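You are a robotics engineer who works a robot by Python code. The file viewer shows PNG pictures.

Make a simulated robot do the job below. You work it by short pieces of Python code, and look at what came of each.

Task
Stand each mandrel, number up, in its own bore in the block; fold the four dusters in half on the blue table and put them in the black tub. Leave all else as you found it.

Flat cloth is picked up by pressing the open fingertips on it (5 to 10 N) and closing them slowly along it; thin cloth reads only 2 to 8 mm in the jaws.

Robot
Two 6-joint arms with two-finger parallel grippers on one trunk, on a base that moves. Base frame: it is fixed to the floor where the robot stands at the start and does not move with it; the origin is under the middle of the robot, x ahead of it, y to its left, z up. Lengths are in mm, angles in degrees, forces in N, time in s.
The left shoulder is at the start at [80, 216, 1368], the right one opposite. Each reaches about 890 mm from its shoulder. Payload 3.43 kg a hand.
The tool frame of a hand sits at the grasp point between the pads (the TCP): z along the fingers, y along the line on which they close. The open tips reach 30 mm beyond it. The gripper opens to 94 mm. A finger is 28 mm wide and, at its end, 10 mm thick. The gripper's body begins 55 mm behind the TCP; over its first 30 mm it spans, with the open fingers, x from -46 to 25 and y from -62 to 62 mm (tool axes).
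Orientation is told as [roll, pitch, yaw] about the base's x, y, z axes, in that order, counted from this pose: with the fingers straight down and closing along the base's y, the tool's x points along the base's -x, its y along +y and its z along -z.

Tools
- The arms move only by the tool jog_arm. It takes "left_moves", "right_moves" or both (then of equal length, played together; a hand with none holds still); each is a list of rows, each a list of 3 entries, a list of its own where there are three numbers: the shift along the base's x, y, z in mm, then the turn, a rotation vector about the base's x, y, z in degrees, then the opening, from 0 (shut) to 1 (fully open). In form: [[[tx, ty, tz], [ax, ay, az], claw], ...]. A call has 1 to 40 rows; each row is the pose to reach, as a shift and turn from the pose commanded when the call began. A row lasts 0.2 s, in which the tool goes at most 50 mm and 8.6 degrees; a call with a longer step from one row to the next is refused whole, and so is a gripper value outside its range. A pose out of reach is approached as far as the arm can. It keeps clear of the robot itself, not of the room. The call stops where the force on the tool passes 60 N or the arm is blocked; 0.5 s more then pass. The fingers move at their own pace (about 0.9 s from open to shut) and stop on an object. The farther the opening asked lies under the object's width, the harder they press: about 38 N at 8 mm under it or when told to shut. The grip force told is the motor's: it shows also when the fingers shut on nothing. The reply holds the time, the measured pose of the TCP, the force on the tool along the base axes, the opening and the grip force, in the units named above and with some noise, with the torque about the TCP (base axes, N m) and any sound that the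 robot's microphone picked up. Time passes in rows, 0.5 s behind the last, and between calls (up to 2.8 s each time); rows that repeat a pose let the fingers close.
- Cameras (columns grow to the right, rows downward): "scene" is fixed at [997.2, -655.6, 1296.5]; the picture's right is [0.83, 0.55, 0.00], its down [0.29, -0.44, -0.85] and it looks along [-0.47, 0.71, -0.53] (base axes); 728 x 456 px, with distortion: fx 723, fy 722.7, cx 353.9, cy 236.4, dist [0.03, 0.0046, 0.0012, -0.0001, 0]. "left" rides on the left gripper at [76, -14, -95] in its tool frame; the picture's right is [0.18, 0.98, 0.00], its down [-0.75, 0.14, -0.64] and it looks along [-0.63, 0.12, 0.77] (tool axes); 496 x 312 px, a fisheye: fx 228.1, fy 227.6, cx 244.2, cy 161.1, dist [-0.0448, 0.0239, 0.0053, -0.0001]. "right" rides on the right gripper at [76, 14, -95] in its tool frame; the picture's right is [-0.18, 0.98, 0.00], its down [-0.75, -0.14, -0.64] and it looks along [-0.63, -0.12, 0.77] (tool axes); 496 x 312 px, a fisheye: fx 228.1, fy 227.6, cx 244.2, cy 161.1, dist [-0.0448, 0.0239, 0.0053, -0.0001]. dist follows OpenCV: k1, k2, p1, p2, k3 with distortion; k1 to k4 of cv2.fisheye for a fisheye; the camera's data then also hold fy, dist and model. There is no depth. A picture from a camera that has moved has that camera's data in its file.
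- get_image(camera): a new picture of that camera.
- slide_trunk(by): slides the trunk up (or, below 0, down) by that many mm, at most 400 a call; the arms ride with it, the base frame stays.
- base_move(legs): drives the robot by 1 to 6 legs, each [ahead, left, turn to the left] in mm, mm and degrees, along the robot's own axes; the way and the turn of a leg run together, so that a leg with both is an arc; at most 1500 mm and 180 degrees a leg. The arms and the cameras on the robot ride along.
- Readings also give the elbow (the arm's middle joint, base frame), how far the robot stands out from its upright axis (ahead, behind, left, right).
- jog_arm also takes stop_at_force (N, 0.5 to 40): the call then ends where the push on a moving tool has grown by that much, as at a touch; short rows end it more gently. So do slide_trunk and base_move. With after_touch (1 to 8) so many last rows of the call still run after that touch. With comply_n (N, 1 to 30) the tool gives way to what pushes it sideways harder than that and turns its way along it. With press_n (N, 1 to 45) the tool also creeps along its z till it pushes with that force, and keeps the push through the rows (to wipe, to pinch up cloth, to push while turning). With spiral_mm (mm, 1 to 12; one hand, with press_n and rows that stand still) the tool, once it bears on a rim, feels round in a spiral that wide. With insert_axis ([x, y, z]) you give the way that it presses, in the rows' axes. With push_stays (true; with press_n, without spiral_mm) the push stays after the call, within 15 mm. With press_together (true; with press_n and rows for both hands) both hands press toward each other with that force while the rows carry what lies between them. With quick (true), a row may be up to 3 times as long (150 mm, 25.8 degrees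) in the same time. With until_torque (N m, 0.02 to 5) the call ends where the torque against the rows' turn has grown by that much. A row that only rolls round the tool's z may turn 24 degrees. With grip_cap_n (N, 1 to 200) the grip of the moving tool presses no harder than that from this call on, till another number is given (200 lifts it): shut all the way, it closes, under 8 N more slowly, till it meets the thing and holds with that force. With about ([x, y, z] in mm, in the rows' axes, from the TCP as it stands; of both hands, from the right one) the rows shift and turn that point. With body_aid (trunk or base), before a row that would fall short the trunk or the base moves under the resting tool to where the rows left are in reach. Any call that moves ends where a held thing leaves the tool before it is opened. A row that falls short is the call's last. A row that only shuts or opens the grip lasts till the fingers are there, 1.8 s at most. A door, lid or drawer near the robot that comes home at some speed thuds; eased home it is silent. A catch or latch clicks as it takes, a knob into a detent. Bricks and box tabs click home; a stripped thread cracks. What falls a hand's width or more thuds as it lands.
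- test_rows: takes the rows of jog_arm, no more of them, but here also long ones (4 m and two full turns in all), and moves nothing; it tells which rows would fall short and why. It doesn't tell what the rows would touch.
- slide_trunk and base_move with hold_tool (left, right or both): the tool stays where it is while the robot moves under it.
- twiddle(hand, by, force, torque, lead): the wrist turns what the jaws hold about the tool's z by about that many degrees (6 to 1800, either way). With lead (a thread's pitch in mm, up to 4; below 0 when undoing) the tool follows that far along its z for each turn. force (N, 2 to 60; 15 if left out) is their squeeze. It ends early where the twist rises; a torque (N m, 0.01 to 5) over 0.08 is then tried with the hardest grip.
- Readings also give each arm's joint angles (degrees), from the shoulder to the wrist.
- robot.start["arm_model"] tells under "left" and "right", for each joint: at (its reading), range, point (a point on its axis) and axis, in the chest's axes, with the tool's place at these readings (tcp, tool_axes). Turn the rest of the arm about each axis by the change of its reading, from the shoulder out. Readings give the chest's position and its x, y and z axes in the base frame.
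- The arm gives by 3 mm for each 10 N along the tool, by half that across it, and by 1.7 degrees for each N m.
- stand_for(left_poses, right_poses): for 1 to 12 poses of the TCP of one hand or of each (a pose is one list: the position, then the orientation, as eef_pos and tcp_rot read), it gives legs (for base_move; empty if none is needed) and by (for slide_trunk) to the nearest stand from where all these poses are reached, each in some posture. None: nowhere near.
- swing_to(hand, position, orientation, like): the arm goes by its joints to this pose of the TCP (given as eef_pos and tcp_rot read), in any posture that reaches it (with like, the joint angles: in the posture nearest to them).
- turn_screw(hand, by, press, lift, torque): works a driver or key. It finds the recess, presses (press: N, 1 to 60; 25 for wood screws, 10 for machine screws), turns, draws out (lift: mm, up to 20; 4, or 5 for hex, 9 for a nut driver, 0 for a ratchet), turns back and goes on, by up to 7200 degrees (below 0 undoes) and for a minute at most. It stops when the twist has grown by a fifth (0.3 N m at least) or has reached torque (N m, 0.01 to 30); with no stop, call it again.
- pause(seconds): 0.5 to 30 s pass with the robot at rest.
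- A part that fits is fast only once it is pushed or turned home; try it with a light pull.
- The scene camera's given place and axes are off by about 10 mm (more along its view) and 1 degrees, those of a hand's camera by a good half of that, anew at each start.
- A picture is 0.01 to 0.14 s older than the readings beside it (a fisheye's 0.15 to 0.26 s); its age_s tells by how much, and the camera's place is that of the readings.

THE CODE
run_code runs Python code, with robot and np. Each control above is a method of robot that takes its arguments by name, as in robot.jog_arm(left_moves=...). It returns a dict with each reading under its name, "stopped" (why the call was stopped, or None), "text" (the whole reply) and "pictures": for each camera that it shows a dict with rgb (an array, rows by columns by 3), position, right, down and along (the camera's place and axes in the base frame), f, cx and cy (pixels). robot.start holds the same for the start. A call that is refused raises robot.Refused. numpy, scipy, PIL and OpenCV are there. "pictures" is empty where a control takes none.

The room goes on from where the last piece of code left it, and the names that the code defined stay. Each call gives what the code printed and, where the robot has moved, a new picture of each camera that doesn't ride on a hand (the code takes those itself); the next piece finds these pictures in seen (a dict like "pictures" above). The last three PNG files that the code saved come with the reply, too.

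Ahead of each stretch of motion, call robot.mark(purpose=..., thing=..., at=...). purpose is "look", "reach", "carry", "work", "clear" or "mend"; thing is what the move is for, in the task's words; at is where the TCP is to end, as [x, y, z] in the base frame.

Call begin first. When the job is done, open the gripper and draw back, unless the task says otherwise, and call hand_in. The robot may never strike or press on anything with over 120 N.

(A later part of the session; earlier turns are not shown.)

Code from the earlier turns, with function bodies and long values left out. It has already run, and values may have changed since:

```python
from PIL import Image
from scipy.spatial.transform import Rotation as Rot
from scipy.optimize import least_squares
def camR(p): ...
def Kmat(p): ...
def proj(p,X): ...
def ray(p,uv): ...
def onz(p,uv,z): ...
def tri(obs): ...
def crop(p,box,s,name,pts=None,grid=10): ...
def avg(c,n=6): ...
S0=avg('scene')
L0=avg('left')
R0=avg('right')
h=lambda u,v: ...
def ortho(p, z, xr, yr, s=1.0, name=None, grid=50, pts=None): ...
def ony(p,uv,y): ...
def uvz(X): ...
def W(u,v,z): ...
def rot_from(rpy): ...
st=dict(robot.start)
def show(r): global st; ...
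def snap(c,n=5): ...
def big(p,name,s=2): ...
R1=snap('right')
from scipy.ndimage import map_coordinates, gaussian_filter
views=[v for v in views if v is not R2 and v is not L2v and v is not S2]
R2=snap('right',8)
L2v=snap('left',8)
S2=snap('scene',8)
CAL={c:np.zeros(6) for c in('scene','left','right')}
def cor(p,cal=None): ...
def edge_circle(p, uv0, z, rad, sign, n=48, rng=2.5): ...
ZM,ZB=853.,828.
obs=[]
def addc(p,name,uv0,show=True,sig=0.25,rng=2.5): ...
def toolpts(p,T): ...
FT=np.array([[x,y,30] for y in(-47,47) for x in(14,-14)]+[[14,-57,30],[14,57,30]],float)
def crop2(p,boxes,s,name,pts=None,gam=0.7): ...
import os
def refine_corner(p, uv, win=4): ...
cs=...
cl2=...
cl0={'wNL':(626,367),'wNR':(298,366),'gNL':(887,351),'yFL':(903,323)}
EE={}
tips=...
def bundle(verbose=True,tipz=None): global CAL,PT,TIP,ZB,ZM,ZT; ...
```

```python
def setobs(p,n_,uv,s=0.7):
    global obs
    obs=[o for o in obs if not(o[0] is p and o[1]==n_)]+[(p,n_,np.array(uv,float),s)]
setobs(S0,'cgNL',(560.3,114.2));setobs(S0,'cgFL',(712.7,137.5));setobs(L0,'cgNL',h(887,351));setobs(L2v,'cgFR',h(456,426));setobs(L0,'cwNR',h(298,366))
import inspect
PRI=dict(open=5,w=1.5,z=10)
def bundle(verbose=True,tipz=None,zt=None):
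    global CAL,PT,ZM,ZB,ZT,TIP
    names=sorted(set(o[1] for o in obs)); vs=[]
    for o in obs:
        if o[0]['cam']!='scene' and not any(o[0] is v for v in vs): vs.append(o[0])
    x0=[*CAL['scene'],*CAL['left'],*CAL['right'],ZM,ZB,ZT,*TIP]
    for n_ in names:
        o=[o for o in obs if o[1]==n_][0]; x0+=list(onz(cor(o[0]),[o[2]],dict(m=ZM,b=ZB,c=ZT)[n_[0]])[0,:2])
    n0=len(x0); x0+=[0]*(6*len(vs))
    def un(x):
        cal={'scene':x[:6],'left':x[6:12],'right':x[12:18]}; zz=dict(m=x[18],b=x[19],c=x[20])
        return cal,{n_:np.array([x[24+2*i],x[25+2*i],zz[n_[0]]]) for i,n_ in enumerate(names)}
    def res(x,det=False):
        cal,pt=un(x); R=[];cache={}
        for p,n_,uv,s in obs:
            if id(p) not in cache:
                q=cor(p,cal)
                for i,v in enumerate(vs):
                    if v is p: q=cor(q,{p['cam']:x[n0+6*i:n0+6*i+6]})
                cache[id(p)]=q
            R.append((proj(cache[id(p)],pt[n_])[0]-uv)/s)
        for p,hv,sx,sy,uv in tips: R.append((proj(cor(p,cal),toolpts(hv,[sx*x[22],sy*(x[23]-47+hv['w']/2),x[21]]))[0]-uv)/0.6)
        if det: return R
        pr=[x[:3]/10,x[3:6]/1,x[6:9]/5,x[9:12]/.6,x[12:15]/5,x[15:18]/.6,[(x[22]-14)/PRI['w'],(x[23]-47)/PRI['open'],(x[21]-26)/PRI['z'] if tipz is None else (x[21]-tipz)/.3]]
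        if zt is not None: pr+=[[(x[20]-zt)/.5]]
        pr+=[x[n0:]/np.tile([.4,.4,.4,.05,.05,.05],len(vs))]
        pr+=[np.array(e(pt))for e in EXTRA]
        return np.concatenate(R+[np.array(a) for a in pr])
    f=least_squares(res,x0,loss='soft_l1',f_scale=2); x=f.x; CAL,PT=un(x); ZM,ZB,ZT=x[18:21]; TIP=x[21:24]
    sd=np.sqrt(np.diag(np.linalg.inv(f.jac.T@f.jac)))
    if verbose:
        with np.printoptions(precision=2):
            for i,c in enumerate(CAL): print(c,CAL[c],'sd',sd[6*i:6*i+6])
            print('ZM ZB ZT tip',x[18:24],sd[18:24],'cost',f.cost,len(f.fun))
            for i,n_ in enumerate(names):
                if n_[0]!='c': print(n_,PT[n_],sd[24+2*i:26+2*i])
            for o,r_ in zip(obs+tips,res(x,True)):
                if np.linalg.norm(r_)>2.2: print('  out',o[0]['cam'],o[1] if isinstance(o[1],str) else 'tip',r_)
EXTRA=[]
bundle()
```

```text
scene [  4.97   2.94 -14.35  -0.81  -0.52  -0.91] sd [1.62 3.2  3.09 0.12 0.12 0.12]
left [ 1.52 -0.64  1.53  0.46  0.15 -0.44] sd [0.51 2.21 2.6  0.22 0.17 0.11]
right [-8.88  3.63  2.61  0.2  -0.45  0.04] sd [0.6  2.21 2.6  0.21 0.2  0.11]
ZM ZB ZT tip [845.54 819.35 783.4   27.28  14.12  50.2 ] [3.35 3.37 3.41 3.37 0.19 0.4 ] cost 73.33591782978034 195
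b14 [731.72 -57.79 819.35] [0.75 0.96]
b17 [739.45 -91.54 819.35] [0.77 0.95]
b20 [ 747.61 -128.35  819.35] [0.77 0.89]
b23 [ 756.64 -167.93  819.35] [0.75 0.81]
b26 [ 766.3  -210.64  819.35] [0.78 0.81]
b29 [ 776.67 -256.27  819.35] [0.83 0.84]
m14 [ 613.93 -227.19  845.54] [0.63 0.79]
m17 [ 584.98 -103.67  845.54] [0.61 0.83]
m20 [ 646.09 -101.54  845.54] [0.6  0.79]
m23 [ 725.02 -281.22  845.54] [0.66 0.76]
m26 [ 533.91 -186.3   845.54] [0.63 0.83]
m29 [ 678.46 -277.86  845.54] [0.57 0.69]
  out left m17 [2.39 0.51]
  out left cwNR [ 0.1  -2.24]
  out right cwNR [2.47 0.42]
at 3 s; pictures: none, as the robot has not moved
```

```python
bundle(False,tipz=30); print(ZM,ZB,ZT,TIP,CAL)
q=cor(S0)
for z in (780,783,786): print(z,proj(q,[PT['m29'][0]+14.5*.64,PT['m29'][1]-14.5*.77,z]))
q=cor(R2)
for dpt in (20,25,30): print(dpt,proj(q,PT['b29']+[14.7,0,-dpt]))
from scipy.interpolate import PchipInterpolator
def Rm(rpy): return Rot.from_euler('xyz',rpy,degrees=True)
def pose(hnd): return np.array(st[hnd+'_eef_pos']),Rm(st[hnd+'_tcp_rot'])
CLAW={'left':1.,'right':1.}
def plan(hnd,wps,step=40,astep=7.5,n=None,ease=True,base=None):
    """wps: list of (pos, rpy or None, opening mm or None). smooth rows from the present pose."""
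    p0,r0=pose(hnd) if base is None else base; Y=[np.r_[0,0,0,0,0,0,CLAW[hnd]]]
    for p,rpy,w in wps:
        rv=Y[-1][3:6] if rpy is None else np.degrees(((rpy if isinstance(rpy,Rot) else Rm(rpy))*r0.inv()).as_rotvec())
        Y.append(np.r_[np.array(p,float)-p0,rv,Y[-1][6] if w is None else w/94.])
    Y=np.array(Y); dd=np.diff(Y,axis=0)
    s=np.r_[0,np.cumsum(np.maximum(np.maximum(np.linalg.norm(dd[:,:3],axis=1)/step,np.linalg.norm(dd[:,3:6],axis=1)/astep),1e-3))]
    f=PchipInterpolator(s,Y); N=n or max(1,int(np.ceil(s[-1]*(1.2 if ease else 1))))
    while True:
        t=np.arange(1,N+1)/N
        if ease: t=0.6*t+0.4*(0.5-0.5*np.cos(np.pi*t))
        A=f(t*s[-1]); D=np.diff(np.r_[Y[:1],A],axis=0)
        if n or (np.linalg.norm(D[:,:3],axis=1).max()<49 and np.linalg.norm(D[:,3:6],axis=1).max()<8.4): break
        N+=1
    return [[a[:3].tolist(),a[3:6].tolist(),float(np.clip(a[6],0,1))] for a in A]
def run(left=None,right=None,**kw):
    a={}
    if left is not None: a['left_moves']=left; CLAW['left']=left[-1][2]
    if right is not None: a['right_moves']=right; CLAW['right']=right[-1][2]
    r=robot.jog_arm(**a,**kw); show(r); return r
YAW=-45
tgt=PT['m23']+[0,0,30+18]
rows=plan('right',[(tgt,(0,0,YAW),50)])
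print(len(rows),robot.test_rows(right_moves=rows)['text'])
robot.mark(purpose='reach',thing='mandrel 23',at=tgt.tolist())
r=run(right=rows); print(tgt)
```

```text
842.8929204362848 816.7099575689182 780.7701179702151 [30.  14.1 50.3] {'scene': array([  5. ,   5.2, -13.1,  -0.8,  -0.5,  -0.9]), 'left': array([ 1.5, -2.4,  3.4,  0.5,  0.2, -0.4]), 'right': array([-8.8,  1.9,  4.5,  0.2, -0.5,  0. ])}
780 [[293.1 415.6]]
783 [[293.  413.4]]
786 [[292.9 411.1]]
20 [[238.7 131. ]]
25 [[238.8 129.1]]
30 [[238.9 127.3]]
9 every row is in reach
left [646.9 285.1 973.8] [ 0.   0.1 10.6] F [-0.3 -0.3  0.3] w 94.0 g 0.1 q [-8.8, 23.2, 0.0, 88.0, 0.0, -111.2, 8.8]
right [ 722.6 -283.1  892.1] [  0.2  -0.2 -44.8] F [-0.7 -0.1 -1.3] w 50.0 g 0.1 q [25.5, 23.6, 0.0, 72.5, 0.1, -95.8, 29.8]
t 5.2 stopped None base [120.7, 42.0, 10.6] chest [121.9, 43.4, 1417.7]
{"right joints allow a turn about the tool's z of": [140.0, -200.0]}
[ 725.  -281.3  890.9]
at 5 s; pictures: scene
```

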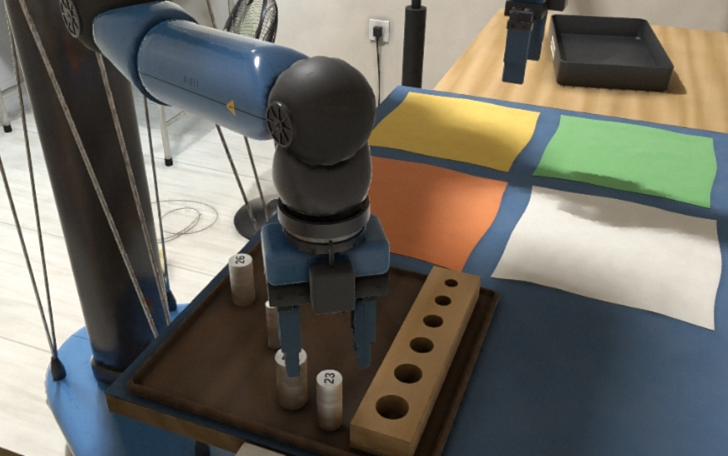

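```python
R3=snap('right',8); S3=snap('scene',4)
def circ(c,rad,n=24): a=np.linspace(0,2*np.pi,n,endpoint=False); return c+rad*np.c_[np.cos(a),np.sin(a),0*a]
def overlay(p,name,box=None,s=3,names=None):
    q=cor(p); E=np.vstack([proj(q,circ(PT[n_],int(n_[1:])/2)) for n_ in PT if n_[0] in 'mb' and (names is None or n_ in names)])
    crop(p,box or (0,0,p['rgb'].shape[1],p['rgb'].shape[0]),s,name,E)
overlay(R3,'a.png')
print(R3['position'],R3['tcp'])
```

```text
[ 678.6 -218.9  986.5] [ 722.6 -283.1  892.1]
at 5 s; pictures: a.png
```

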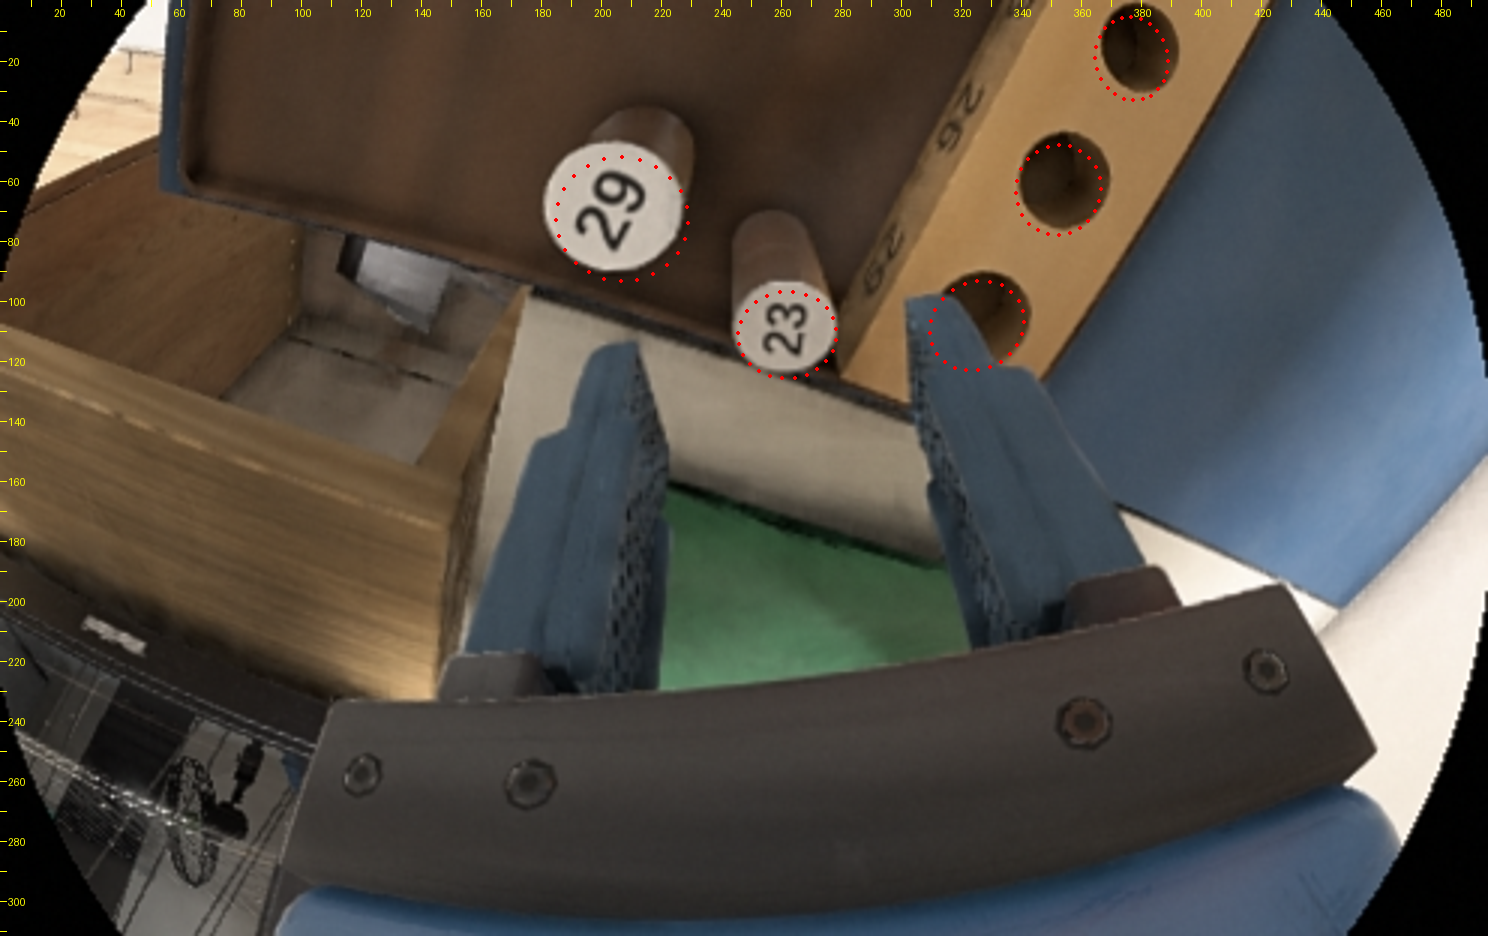

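```python
EE=[]
for n_,uv in dict(m29=(204,68),m23=(260.5,108.5),b26=(354,59.5),b23=(379.5,15)).items(): EE+=list(addc(R3,n_,uv,sig=0.2,rng=3))
crop(R3,(170,0,410,170),5,'a.png',EE)
crop2(R3,[(190,100,240,175),(290,85,340,160)],10,'b.png')
crop2(S3,[(265,300,385,440)],7,'c.png',proj(cor(S3),toolpts(R3,[[x,y,30] for x in(14,-14) for y in(28,-28)])))
os.remove('t.png')
```

```text
right m29 [203.5  68.7] dia 30.03 sd 0.11 n 48 [ 675.2 -276.3  842.9]
right m23 [261.2 108.7] dia 23.87 sd 0.22 n 48 [ 723.2 -279.7  842.9]
right b26 [354.9  59.9] dia 27.78 sd 0.12 n 48 [ 765.9 -207.4  816.7]
right b23 [380.   15.5] dia 24.84 sd 0.10 n 44 [ 756.4 -163.6  816.7]
at 5 s; pictures: a.png, b.png, c.png
```

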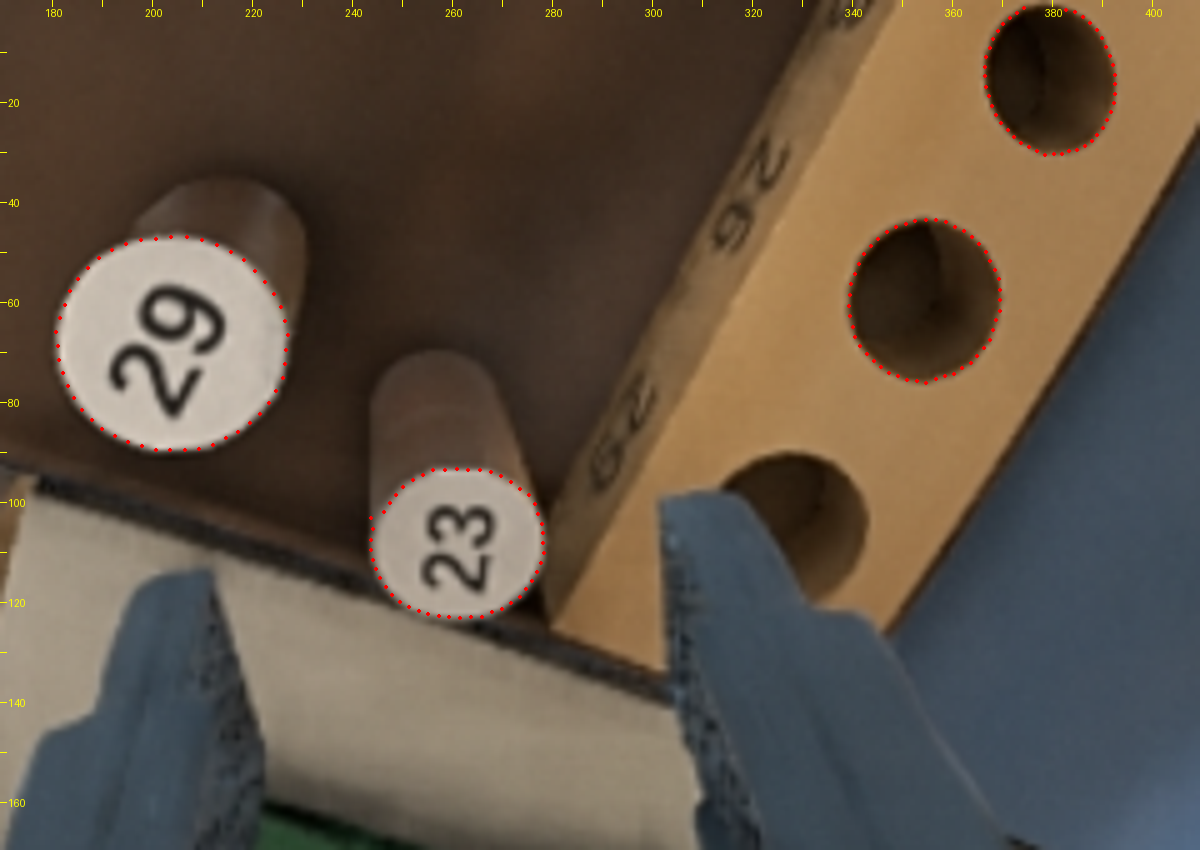

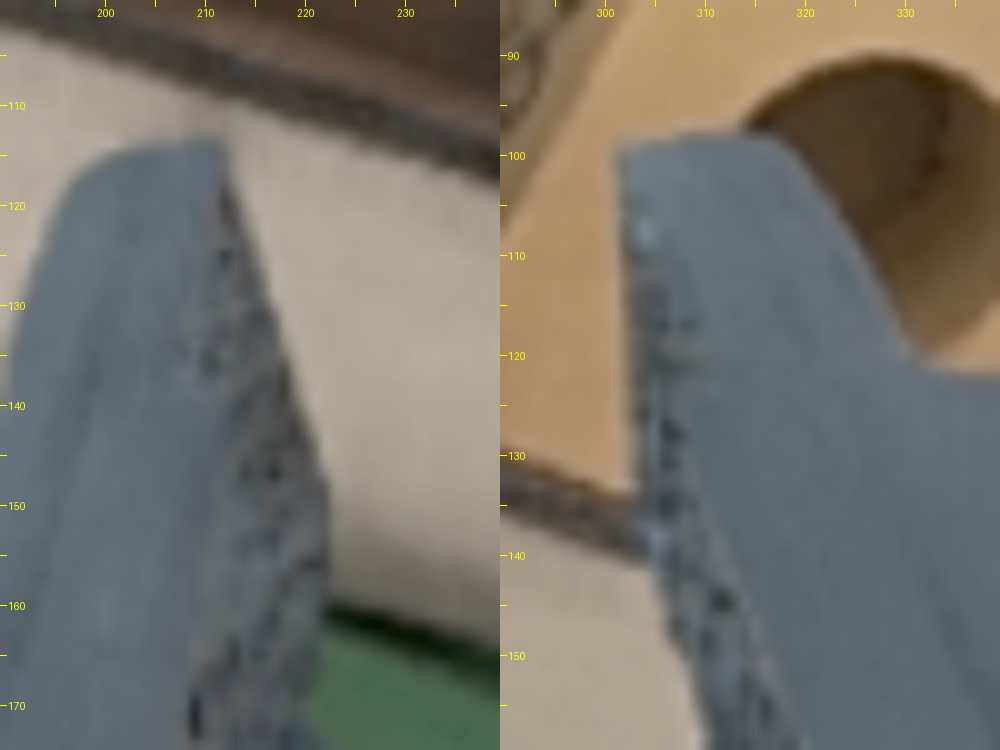

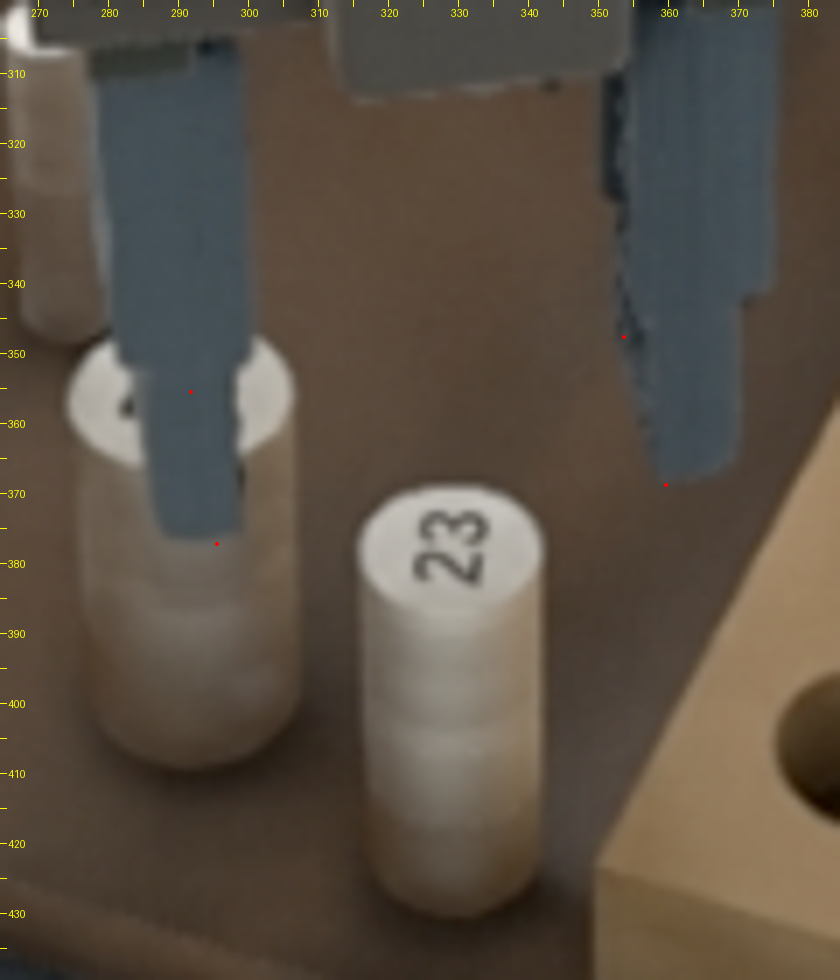

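```python
R2['sig']=5;L2v['sig']=5;R1['sig']=2;R0['sig']=1.5;L0['sig']=1.5
tips=[t for t in tips if t[0] is not S2]+[(R3,R3,1,-1,(211.7,113)),(R3,R3,-1,-1,(222.5,148.5)),(R3,R3,1,1,(301.2,98.8)),(S3,R3,-1,-1,(299.3,376.6)),(S3,R3,-1,1,(358,368.3))]
dia=[]
for p,n_,uv,s in obs:
    if n_[0] in 'mb' and any(p is v for v in(S0,R2,R3)):
        z=ZM if n_[0]=='m' else ZB
        _,rad,_,sd,_=edge_circle(p,uv,z,int(n_[1:])/2*1.02,1 if n_[0]=='m' else -1); dia.append((p,n_,2*rad/(cor(p)['position'][2]-z)))
TIP=np.array([30,14,0.,1.05,0.6])
def bundle(verbose=True,tipz=30,zt=None):
    global CAL,PT,ZM,ZB,ZT,TIP,DV
    names=sorted(set(o[1] for o in obs)); vs=[]
    for o in obs:
        if o[0]['cam']!='scene' and not any(o[0] is v for v in vs): vs.append(o[0])
    x0=[*CAL['scene'],*CAL['left'],*CAL['right'],ZM,ZB,ZT,*TIP]; k0=len(x0)
    for n_ in names:
        o=[o for o in obs if o[1]==n_][0]; x0+=list(onz(cor(o[0]),[o[2]],dict(m=ZM,b=ZB,c=ZT)[n_[0]])[0,:2])
    n0=len(x0); x0+=[0]*(6*len(vs)); sg=np.concatenate([np.array([.3,.3,.3,.05,.05,.05])*v.get('sig',1) for v in vs])
    def un(x):
        cal={'scene':x[:6],'left':x[6:12],'right':x[12:18]}; zz=dict(m=x[18],b=x[19],c=x[20])
        return cal,{n_:np.array([x[k0+2*i],x[k0+1+2*i],zz[n_[0]]]) for i,n_ in enumerate(names)}
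    def res(x,det=False):
        cal,pt=un(x); R=[];cache={}
        for p,n_,uv,s in obs:
            if id(p) not in cache:
                q=cor(p,cal)
                for i,v in enumerate(vs):
                    if v is p: q=cor(q,{p['cam']:x[n0+6*i:n0+6*i+6]})
                cache[id(p)]=q
            R.append((proj(cache[id(p)],pt[n_])[0]-uv)/s)
        for p,hv,sx,sy,uv in tips: R.append((proj(cor(p,cal),toolpts(hv,[sx*x[22],sy*(x[23]+x[24]*hv['w']/2),x[21]]))[0]-uv)/(0.5 if p is hv else .8))
        for p,n_,ra in dia: R.append([(ra*(cache[id(p)]['position'][2]-pt[n_][2])-int(n_[1:])-(x[25] if n_[0]=='b' else 0))/0.2])
        if det: return R
        pr=[x[:3]/10,x[3:6]/1,x[6:9]/5,x[9:12]/.6,x[12:15]/5,x[15:18]/.6,[(x[22]-14)/1.5,x[23]/2,(x[24]-1)/.1,(x[21]-26)/10 if tipz is None else (x[21]-tipz)/.3]]
        if zt is not None: pr+=[[(x[20]-zt)/.5]]
        pr+=[x[n0:]/sg]+[np.array(e(pt))for e in EXTRA]
        return np.concatenate([np.array(a) for a in R+pr])
    f=least_squares(res,x0,loss='soft_l1',f_scale=2); x=f.x; CAL,PT=un(x); ZM,ZB,ZT=x[18:21]; TIP=x[21:k0]; DV=x[n0:].reshape(-1,6)
    sd=np.sqrt(np.diag(np.linalg.inv(f.jac.T@f.jac)))
    if verbose:
        with np.printoptions(precision=2):
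            for i,c in enumerate(CAL): print(c,CAL[c],'sd',sd[6*i:6*i+6])
            print('ZM ZB ZT tip',x[18:k0],sd[18:k0],'cost',f.cost,len(f.fun)); print(DV)
            for i,n_ in enumerate(names):
                if n_[0]!='c': print(n_,PT[n_],sd[k0+2*i:k0+2+2*i])
            for o,r_ in zip(obs+tips+dia,res(x,True)):
                if np.linalg.norm(r_)>2.2: print('  out',o[0]['cam'],o[1] if isinstance(o[1],str) else 'tip',np.array(r_))
bundle()
```

```text
scene [ 3.27  4.83 -9.3  -0.9  -0.41 -0.89] sd [1.57 1.09 1.5  0.08 0.13 0.11]
left [ 2.42 -3.61  8.3   0.17 -0.25 -0.47] sd [0.46 0.61 0.86 0.23 0.16 0.11]
right [-10.18   0.49  11.1   -0.12   0.23   0.07] sd [0.46 0.46 0.76 0.17 0.17 0.11]
ZM ZB ZT tip [842.24 816.26 780.3   29.96  13.55   0.64   1.01   0.65] [0.57 0.62 1.04 0.3  0.14 0.42 0.01 0.09] cost 46.53677053684438 239
[[-4.82 -4.03 -5.26  0.22 -0.25  0.22]
 [ 0.3   0.02 -0.07  0.    0.04 -0.01]
 [ 0.14 -0.13 -0.04  0.02  0.02 -0.01]
 [-0.04  0.42 -0.09 -0.04  0.01 -0.03]
 [-0.68 -1.52 -2.07  0.21 -0.2   0.36]
 [-0.03 -0.05  0.29 -0.01 -0.01 -0.02]]
b14 [731.34 -58.37 816.26] [0.55 0.76]
b17 [739.07 -92.3  816.26] [0.55 0.74]
b20 [ 747.13 -128.86  816.26] [0.51 0.64]
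b23 [ 756.04 -168.25  816.26] [0.41 0.48]
b26 [ 765.61 -210.69  816.26] [0.39 0.42]
b29 [ 775.68 -256.12  816.26] [0.43 0.44]
m14 [ 613.8  -227.07  842.24] [0.52 0.55]
m17 [ 585.36 -104.11  842.24] [0.56 0.71]
m20 [ 646.   -102.15  842.24] [0.49 0.59]
m23 [ 724.09 -280.89  842.24] [0.34 0.34]
m26 [ 534.9  -187.08  842.24] [0.56 0.61]
m29 [ 677.84 -277.69  842.24] [0.33 0.33]
at 5 s; pictures: none, as the robot has not moved
```

```python
q=cor(R3)
for dpt in (20,24,28): print(dpt,proj(q,circ(PT['b26']-[0,0,dpt],13.3,72))[:,0].max())
q=cor(S0)
for z in (785,787,789): print(z,proj(q,circ(np.r_[PT['m29'][:2],z],14.5,72))[:,1].max())
ZG=ZM+10
tgt=np.r_[PT['m23'][:2],ZG]
robot.mark(purpose='reach',thing='mandrel 23',at=tgt.tolist())
rows=plan('right',[(tgt+[0,0,25],(0,0,YAW),42),(tgt,(0,0,YAW),36)],step=14)
rows+=[[rows[-1][0],rows[-1][1],0]]
r=run(right=rows); print(tgt)
```

```text
20 358.06168889073865
24 356.1019516033073
28 354.2006385773445
785 411.6715120950977
787 410.1654339255124
789 408.654757329165
left [646.9 285.1 973.8] [ 0.   0.1 10.6] F [-0.4 -0.3  0.4] w 94.0 g 0.0 q [-8.8, 23.2, 0.0, 88.0, 0.0, -111.2, 8.8]
right [ 724.  -280.4  852. ] [ -0.2   0.  -45.2] F [-0.4 -1.6 -1.2] w 21.6 g 37.5 q [25.1, 24.6, 0.0, 63.8, -0.2, -88.4, 30.6]
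t 7.0 stopped None base [120.7, 42.1, 10.6] chest [122.0, 43.4, 1417.6]
{"right joints allow a turn about the tool's z of": [140.0, -200.0]}
[ 724.1 -280.9  852.2]
at 7 s; pictures: scene
```

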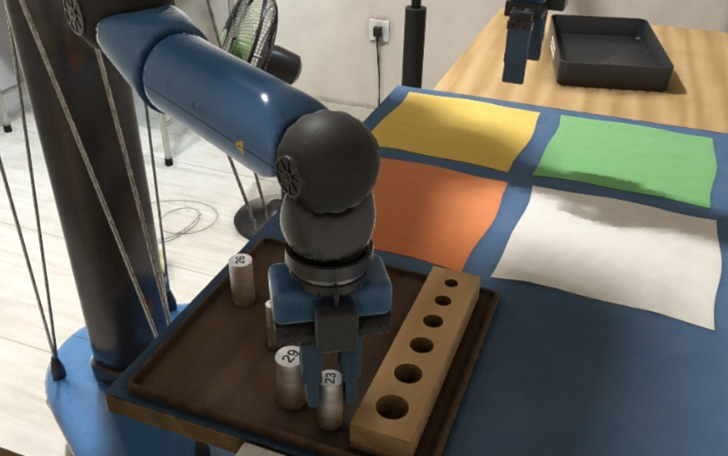

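```python
R4=snap('right',8); overlay(R4,'a.png',(130,0,430,230),4)
print(R4['position'],R4['tcp'])
```

```text
[ 681.2 -215.7  946.5] [ 724.  -280.4  852. ]
at 7 s; pictures: a.png
```

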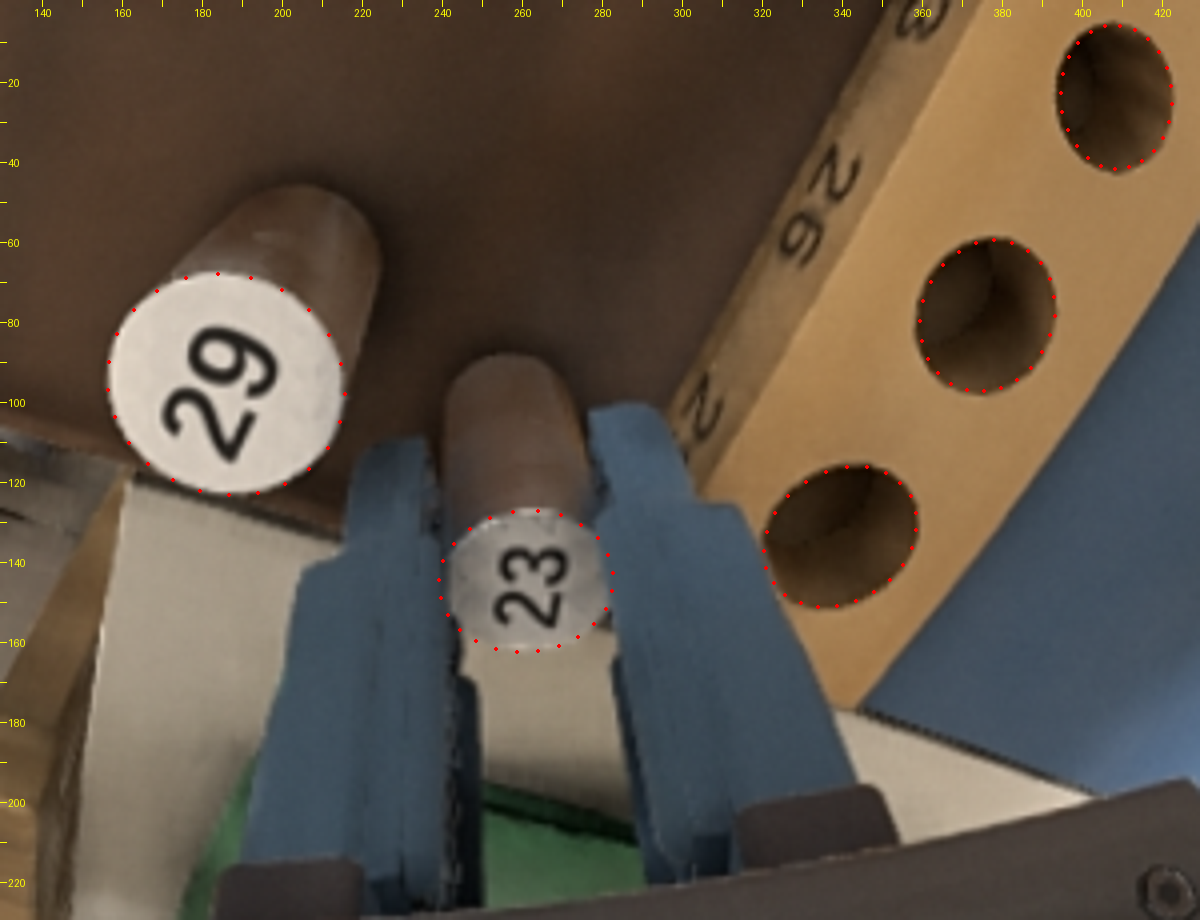

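```python
def addnear(p,names,sig=0.2,show=False):
    q=cor(p)
    for n_ in names:
        uv=proj(q,PT[n_])[0]; z=ZM if n_[0]=='m' else ZB
        uv2,rad,E,sd,c=edge_circle(p,uv,z,int(n_[1:])/2+.2,1 if n_[0]=='m' else -1)
        print(n_,'off',(c-PT[n_]).round(2).tolist(),'dia %.2f sd %.2f n %d'%(2*rad,sd,len(E)))
        if sd<0.3 and len(E)>34: obs.append((p,n_,uv2,sig)); dia.append((p,n_,2*rad/(q['position'][2]-z)))
addnear(R4,['m29','b29','b26','b23'])
bundle(False); print({k:PT[k].round(2).tolist() for k in PT if k[0]!='c'})
ZBOT=788.2; LEN=ZM-ZBOT
def carry(d,via=None,lift=12):
    p0,_=pose('right'); zh=ZG+(ZB-ZBOT); b=PT['b%d'%d]; tgt=np.r_[b[:2],zh+5]
    wp=via if via is not None else [(p0+[0,0,20],None,None),(np.r_[p0[:2]*.9+.1*b[:2],zh+lift],None,None),(np.r_[p0[:2]*.15+.85*b[:2],zh+lift+2],None,None)]
    rows=plan('right',wp+[(tgt,(0,0,YAW),None)],step=28)
    robot.mark(purpose='carry',thing='mandrel %d'%d,at=tgt.tolist()); r=run(right=rows); print('aim',tgt); return r
r=carry(23)
```

```text
m29 off [-0.13, 0.14, 0.0] dia 28.73 sd 0.11 n 48
b29 off [0.02, 0.04, 0.0] dia 29.81 sd 0.42 n 48
b26 off [-0.12, -0.27, 0.0] dia 27.11 sd 0.10 n 48
b23 off [-0.1, -0.35, 0.0] dia 24.14 sd 0.11 n 48
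{'b14': [731.36, -58.5, 816.32], 'b17': [739.1, -92.43, 816.32], 'b20': [747.16, -128.98, 816.32], 'b23': [756.02, -168.37, 816.32], 'b26': [765.58, -210.79, 816.32], 'b29': [775.68, -256.21, 816.32], 'm14': [613.72, -227.08, 842.17], 'm17': [585.3, -104.14, 842.17], 'm20': [645.97, -102.13, 842.17], 'm23': [724.07, -280.93, 842.17], 'm26': [534.83, -187.1, 842.17], 'm29': [677.77, -277.66, 842.17]}
left [646.9 285.1 973.8] [ 0.   0.1 10.6] F [-0.3 -0.4  0.5] w 94.0 g 0.0 q [-8.8, 23.2, 0.0, 88.0, 0.0, -111.2, 8.8]
right [ 756.3 -168.2  886.1] [  0.2  -0.2 -45.2] F [ 0.4 -2.   0.3] w 21.6 g 38.0 q [12.1, 26.8, 0.0, 66.3, 0.0, -92.9, 43.6]
t 9.0 stopped None base [120.7, 42.1, 10.6] chest [122.0, 43.4, 1417.7]
{"right joints allow a turn about the tool's z of": [120.0, -210.0]}
aim [ 756.  -168.4  885.4]
at 9 s; pictures: scene
```

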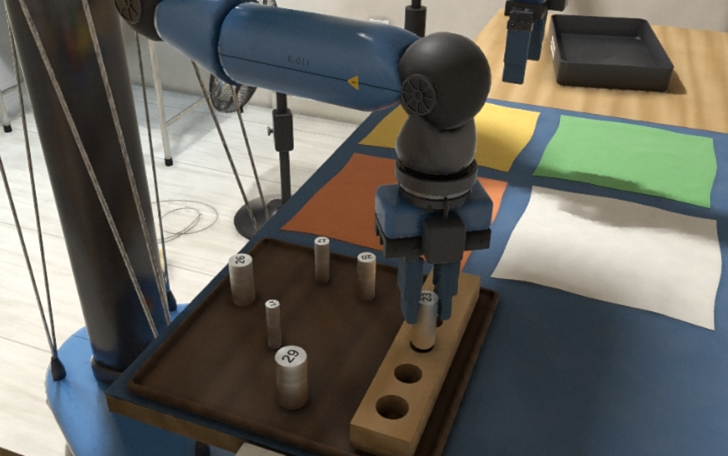

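```python
R5=snap('right',8); S5=snap('scene',6)
def held(p,hv,d,z,n=36): return proj(cor(p),circ(toolpts(hv,[0,0,z])[0],d/2,n))
zt_,zb_=ZG-ZM,ZG-ZBOT
crop(R5,(190,20,340,180),7,'a.png',np.vstack([held(R5,R5,23,zt_),held(R5,R5,23,zb_),proj(cor(R5),circ(PT['b23'],11.8,18))]))
crop(S5,(380,270,470,380),9,'b.png',np.vstack([held(S5,R5,23,zt_),held(S5,R5,23,zb_),proj(cor(S5),circ(PT['b23'],11.8,18))]))
addnear(R5,['b20','b29','b26','b17'])
```

```text
b20 off [-0.47, -0.26, 0.0] dia 21.08 sd 0.13 n 48
numpy/_core/_methods.py:222: RuntimeWarning: Degrees of freedom <= 0 for slice
  ret = _var(a, axis=axis, dtype=dtype, out=out, ddof=ddof,
numpy/_core/_methods.py:180: RuntimeWarning: invalid value encountered in divide
  arrmean = um.true_divide(arrmean, div, out=arrmean,
numpy/_core/_methods.py:214: RuntimeWarning: invalid value encountered in scalar divide
  ret = ret.dtype.type(ret / rcount)
b29 off [-0.0, 0.0, 0.0] dia 29.40 sd nan n 0
b26 off [2.63, 1.43, 0.0] dia 23.10 sd 0.82 n 19
b17 off [-0.66, -0.18, 0.0] dia 18.26 sd 0.09 n 28
at 9 s; pictures: a.png, b.png
```

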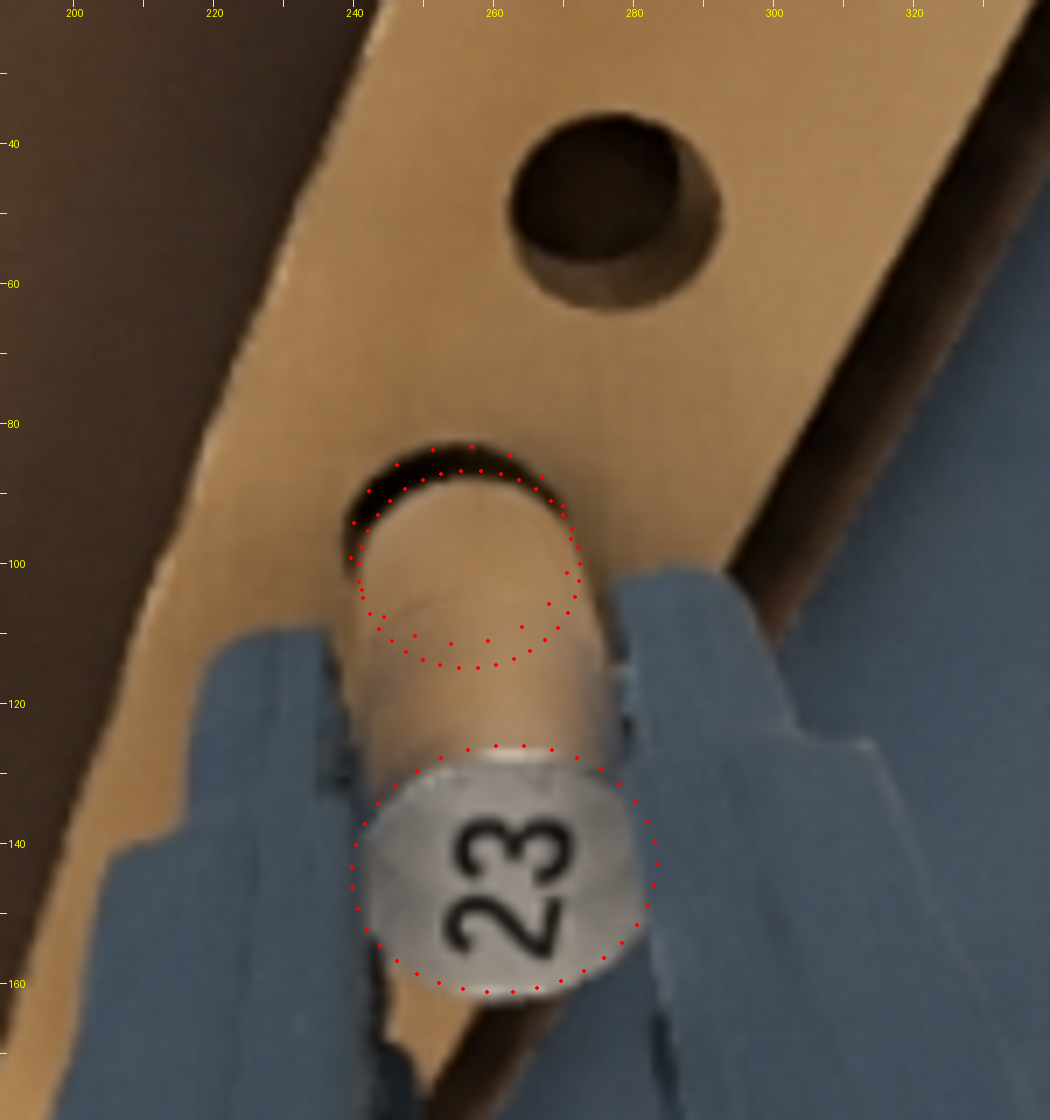

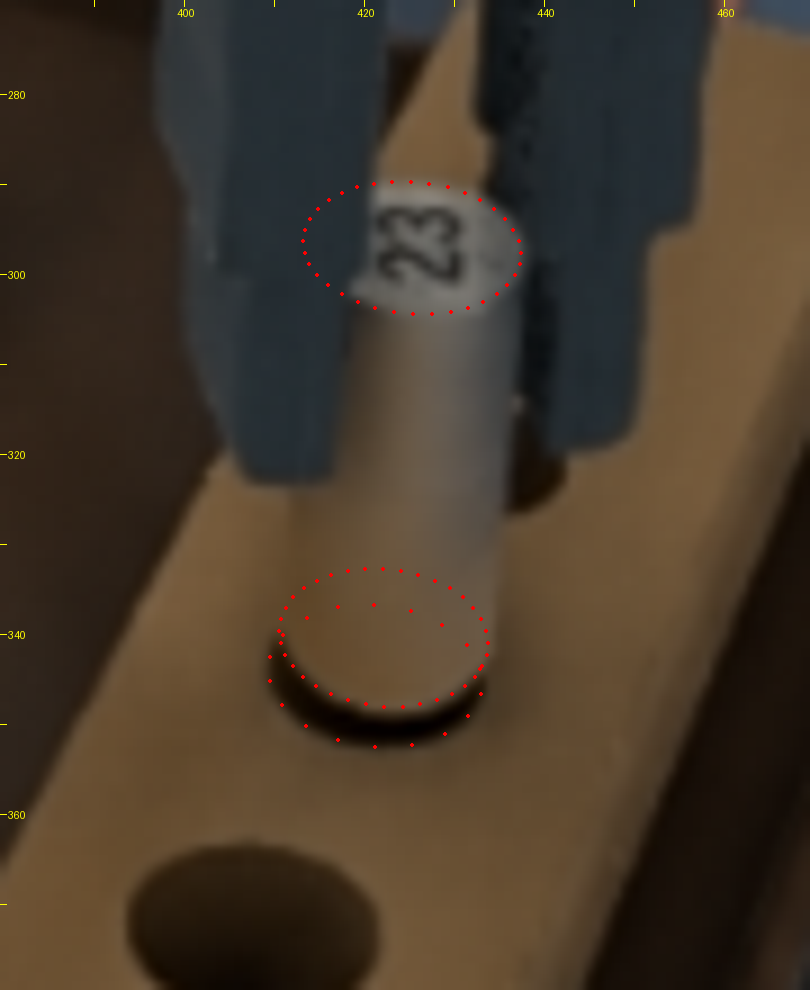

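```python
def arcfit(p,c,rad,sign,angs,rng=2.0,thr=6):
    g=gaussian_filter(p['rgb'].astype(float).mean(2),0.4); q=cor(p); c=np.array(c,float)
    for it in range(3):
        P_=lambda a:proj(q,c+rad*np.c_[np.cos(a),np.sin(a),0*a])
        e=P_(angs); t=P_(angs+.05)-P_(angs-.05); nn=np.c_[t[:,1],-t[:,0]]; nn/=np.linalg.norm(nn,axis=1)[:,None]
        if ((e-proj(q,c))*nn).sum()<0: nn=-nn
        s=np.arange(-rng,rng+.01,.1); pts=e[:,None]+s[None,:,None]*nn[:,None]
        pr=map_coordinates(g,[pts[...,1],pts[...,0]],order=3,mode='nearest'); d=-sign*np.gradient(pr,s,axis=1)
        k=d.argmax(1); m=d.max(1); E=pts[np.arange(len(angs)),k]; ok=(k>0)&(k<len(s)-1)&(m>thr)
        X=onz(q,E[ok],c[2]); f=least_squares(lambda x:np.hypot(X[:,0]-x[0],X[:,1]-x[1])-rad,c[:2],loss='soft_l1',f_scale=.15); c[:2]=f.x
    return c,E[ok],np.std(f.fun)
def measure(p,d,name='a.png'):
    q=cor(p); a0=np.arctan2(*(q['position']-p['tcp'])[[1,0]]); angs=a0+np.radians(np.linspace(-65,65,27))
    foot,E1,s1=arcfit(p,toolpts(p,[0,0,ZG-ZBOT])[0],d/2,1,angs); bore,E2,s2=arcfit(p,PT['b%d'%d],d/2+.5,-1,angs)
    crop(p,(200,50,320,180),7,name,np.vstack([E1,E2]))
    with np.printoptions(precision=2): print('foot',foot,len(E1),round(s1,2),'bore',bore,len(E2),round(s2,2),'corr',(bore-foot)[:2])
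    return (bore-foot)[:2]
c=measure(R5,23)
def insert(d,c,depth=26):
    p0,_=pose('right'); dz=p0[2]-(ZG+ZB-ZBOT)
    rows=[[[c[0],c[1],-min(2,dz-2)],[0,0,0],0],[[c[0],c[1],-dz+1],[0,0,0],0]]+[[[c[0],c[1],-dz-k],[0,0,0],0] for k in np.arange(2,depth+1,4.)]
    robot.mark(purpose='carry',thing='mandrel %d'%d,at=[p0[0]+c[0],p0[1]+c[1],ZG+ZB-ZBOT-22])
    r=run(right=rows,stop_at_force=7); print('depth',ZG+ZB-ZBOT-r['right_eef_pos'][2]); return r
if np.linalg.norm(c-[-1.3,-.2])<.8: r=insert(23,c)
```

```text
foot [ 757.04 -168.95  822.06] 27 0.1 bore [ 755.48 -168.77  816.32] 27 0.16 corr [-1.56  0.19]
left [646.8 285.1 973.7] [ 0.   0.1 10.6] F [ 0.2 -0.8 -0.2] w 94.0 g 0.0 q [-8.8, 23.2, 0.0, 88.0, 0.0, -111.2, 8.8]
right [ 754.8 -168.4  859.9] [  0.1  -0.1 -45.1] F [ 2.4 -3.2 -1. ] w 21.6 g 38.7 q [12.1, 27.2, 0.0, 61.0, 0.0, -88.0, 43.6]
t 11.5 stopped stopped in row 9 (right hand): the force on the tool changed by as much as was asked; the commanded pose now lies on the row's line, as far along as the tool got base [120.8, 42.0, 10.6] chest [121.8, 43.4, 1417.6]
{"right joints allow a turn about the tool's z of": [120.0, -210.0], 'stopped in row 9 (right hand)': "the force on the tool changed by as much as was asked; the commanded pose now lies on the row's line, as far along as the tool got"}
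depth 20.45739583939678
at 12 s; pictures: scene, a.png
```

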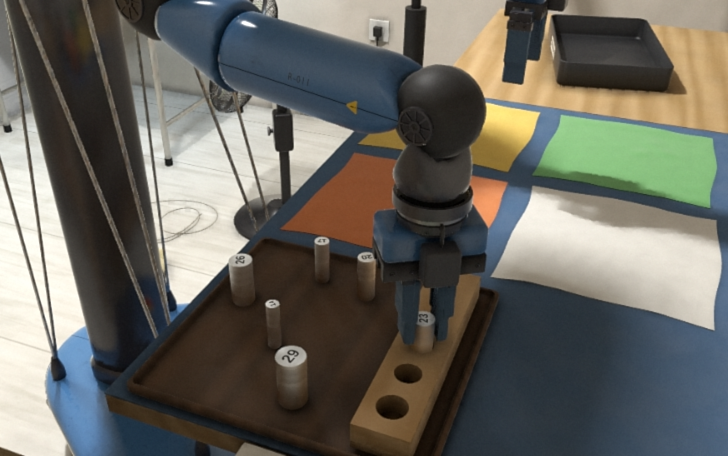

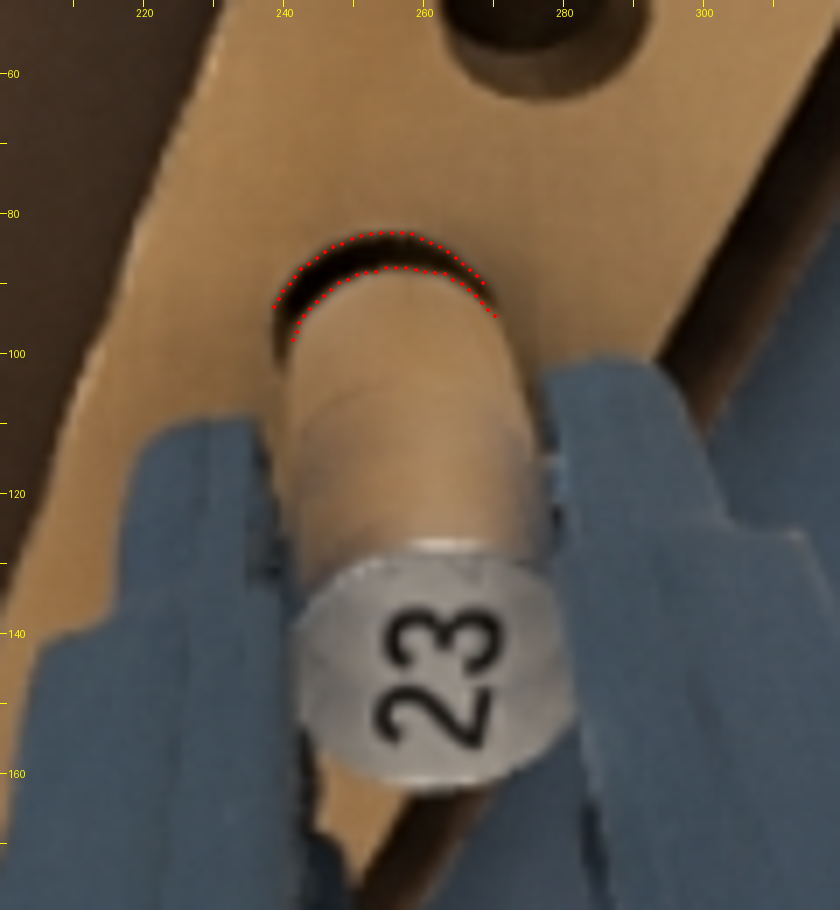

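```python
def release(d):
    p0,_=pose('right'); w=(d+9)/94
    robot.mark(purpose='clear',thing='mandrel %d'%d,at=(p0+[0,0,30]).tolist())
    return run(right=[[[0,0,0],[0,0,0],w],[[0,0,8],[0,0,0],w],[[0,0,22],[0,0,0],w],[[0,0,32],[0,0,0],w]])
def pick(d):
    p0,_=pose('right'); m=PT['m%d'%d]; tgt=np.r_[m[:2],ZG]
    rows=plan('right',[(np.r_[p0[:2]*.75+.25*m[:2],897],None,d+15),(np.r_[p0[:2]*.1+.9*m[:2],892],(0,0,YAW),d+15),(np.r_[m[:2],876],(0,0,YAW),d+15)],step=36)
    l=rows[-1]; rows+=[[[l[0][0],l[0][1],l[0][2]-k],l[1],l[2]] for k in((876-ZG)*.6,876-ZG)]
    rows+=[[rows[-1][0],rows[-1][1],0]]
    robot.mark(purpose='reach',thing='mandrel %d'%d,at=tgt.tolist()); r=run(right=rows); print('aim',tgt); return r
release(23)
r=pick(29)
R6=snap('right',4); overlay(R6,'a.png',(130,0,430,230),3)
if abs(r['right_gripper_width']-27.6)<1.5:
    p0,_=pose('right'); b=PT['b29']; zh=ZG+ZB-ZBOT
    r=carry(29)
```

```text
left [646.9 285.1 973.8] [ 0.   0.1 10.6] F [-0.2 -0.7 -0.1] w 94.0 g 0.2 q [-8.8, 23.2, 0.0, 88.0, 0.0, -111.2, 8.8]
right [ 754.  -168.   890.9] [  0.1  -0.2 -45.2] F [ 0.5 -2.3 -2. ] w 31.6 g 0.1 q [12.1, 26.3, 0.0, 68.0, 0.0, -94.0, 43.6]
t 13.2 stopped None base [120.7, 42.1, 10.6] chest [122.0, 43.5, 1417.6]
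{"right joints allow a turn about the tool's z of": [120.0, -210.0]}
left [646.7 285.1 973.9] [ 0.   0.  10.6] F [ 0.   0.  -0.1] w 94.0 g 0.1 q [-8.8, 23.2, 0.0, 88.0, 0.0, -111.2, 8.8]
right [ 677.9 -278.   852.4] [ -0.1   0.4 -44.6] F [ 0.5 -1.3  1.9] w 28.0 g 37.6 q [26.4, 16.4, 0.0, 76.1, 0.1, -92.9, 28.8]
t 16.0 stopped None base [120.7, 42.0, 10.6] chest [121.7, 43.5, 1417.7]
{"right joints allow a turn about the tool's z of": [140.0, -200.0]}
aim [ 677.8 -277.7  852.2]
left [647.  285.  973.7] [ 0.   0.1 10.6] F [ 0.  -0.5 -0.2] w 94.0 g 0.1 q [-8.8, 23.2, 0.0, 88.0, 0.0, -111.2, 8.8]
right [ 776.3 -255.4  885.1] [  0.1   0.  -45.1] F [-2.8 -2.7 -1.3] w 28.0 g 37.6 q [21.2, 33.1, 0.0, 55.7, 0.1, -88.7, 34.4]
t 17.8 stopped None base [120.7, 42.1, 10.6] chest [122.1, 43.3, 1417.7]
{"right joints allow a turn about the tool's z of": [130.0, -200.0]}
aim [ 775.7 -256.2  885.4]
at 18 s; pictures: scene, a.png
```

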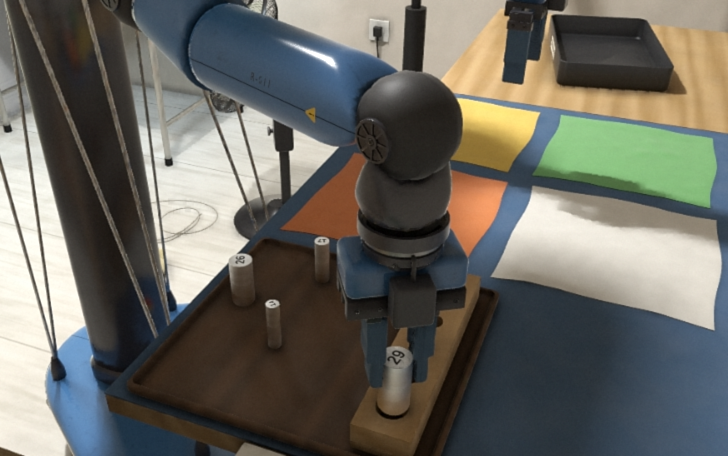

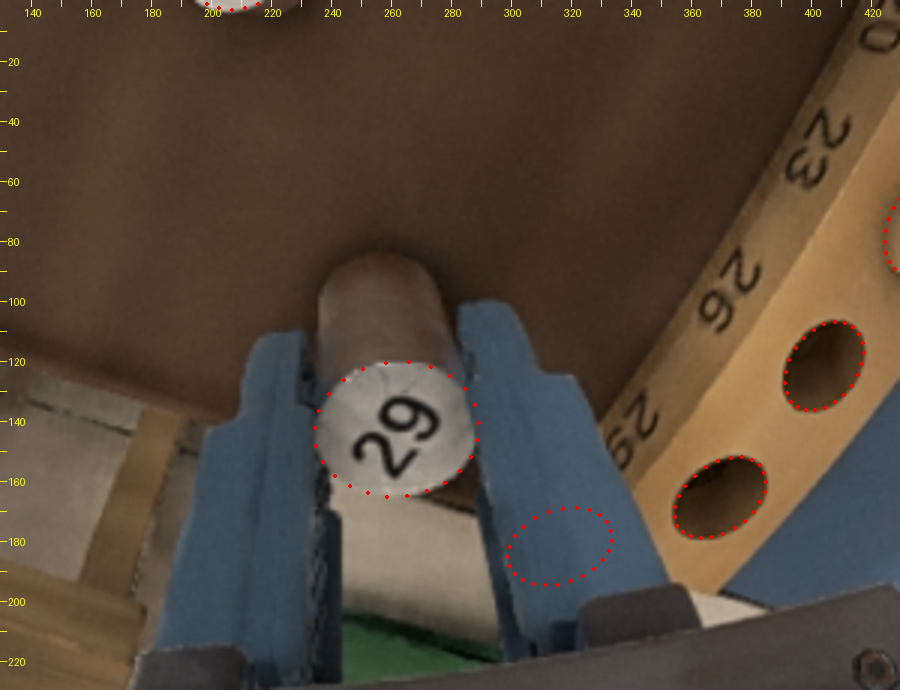

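```python
R7=snap('right',6); c=measure(R7,29); big(R7,'b.png')
```

```text
foot [ 776.15 -255.7   821.06] 27 0.12 bore [ 775.99 -255.93  816.32] 27 0.14 corr [-0.16 -0.23]
at 18 s; pictures: a.png, b.png
```

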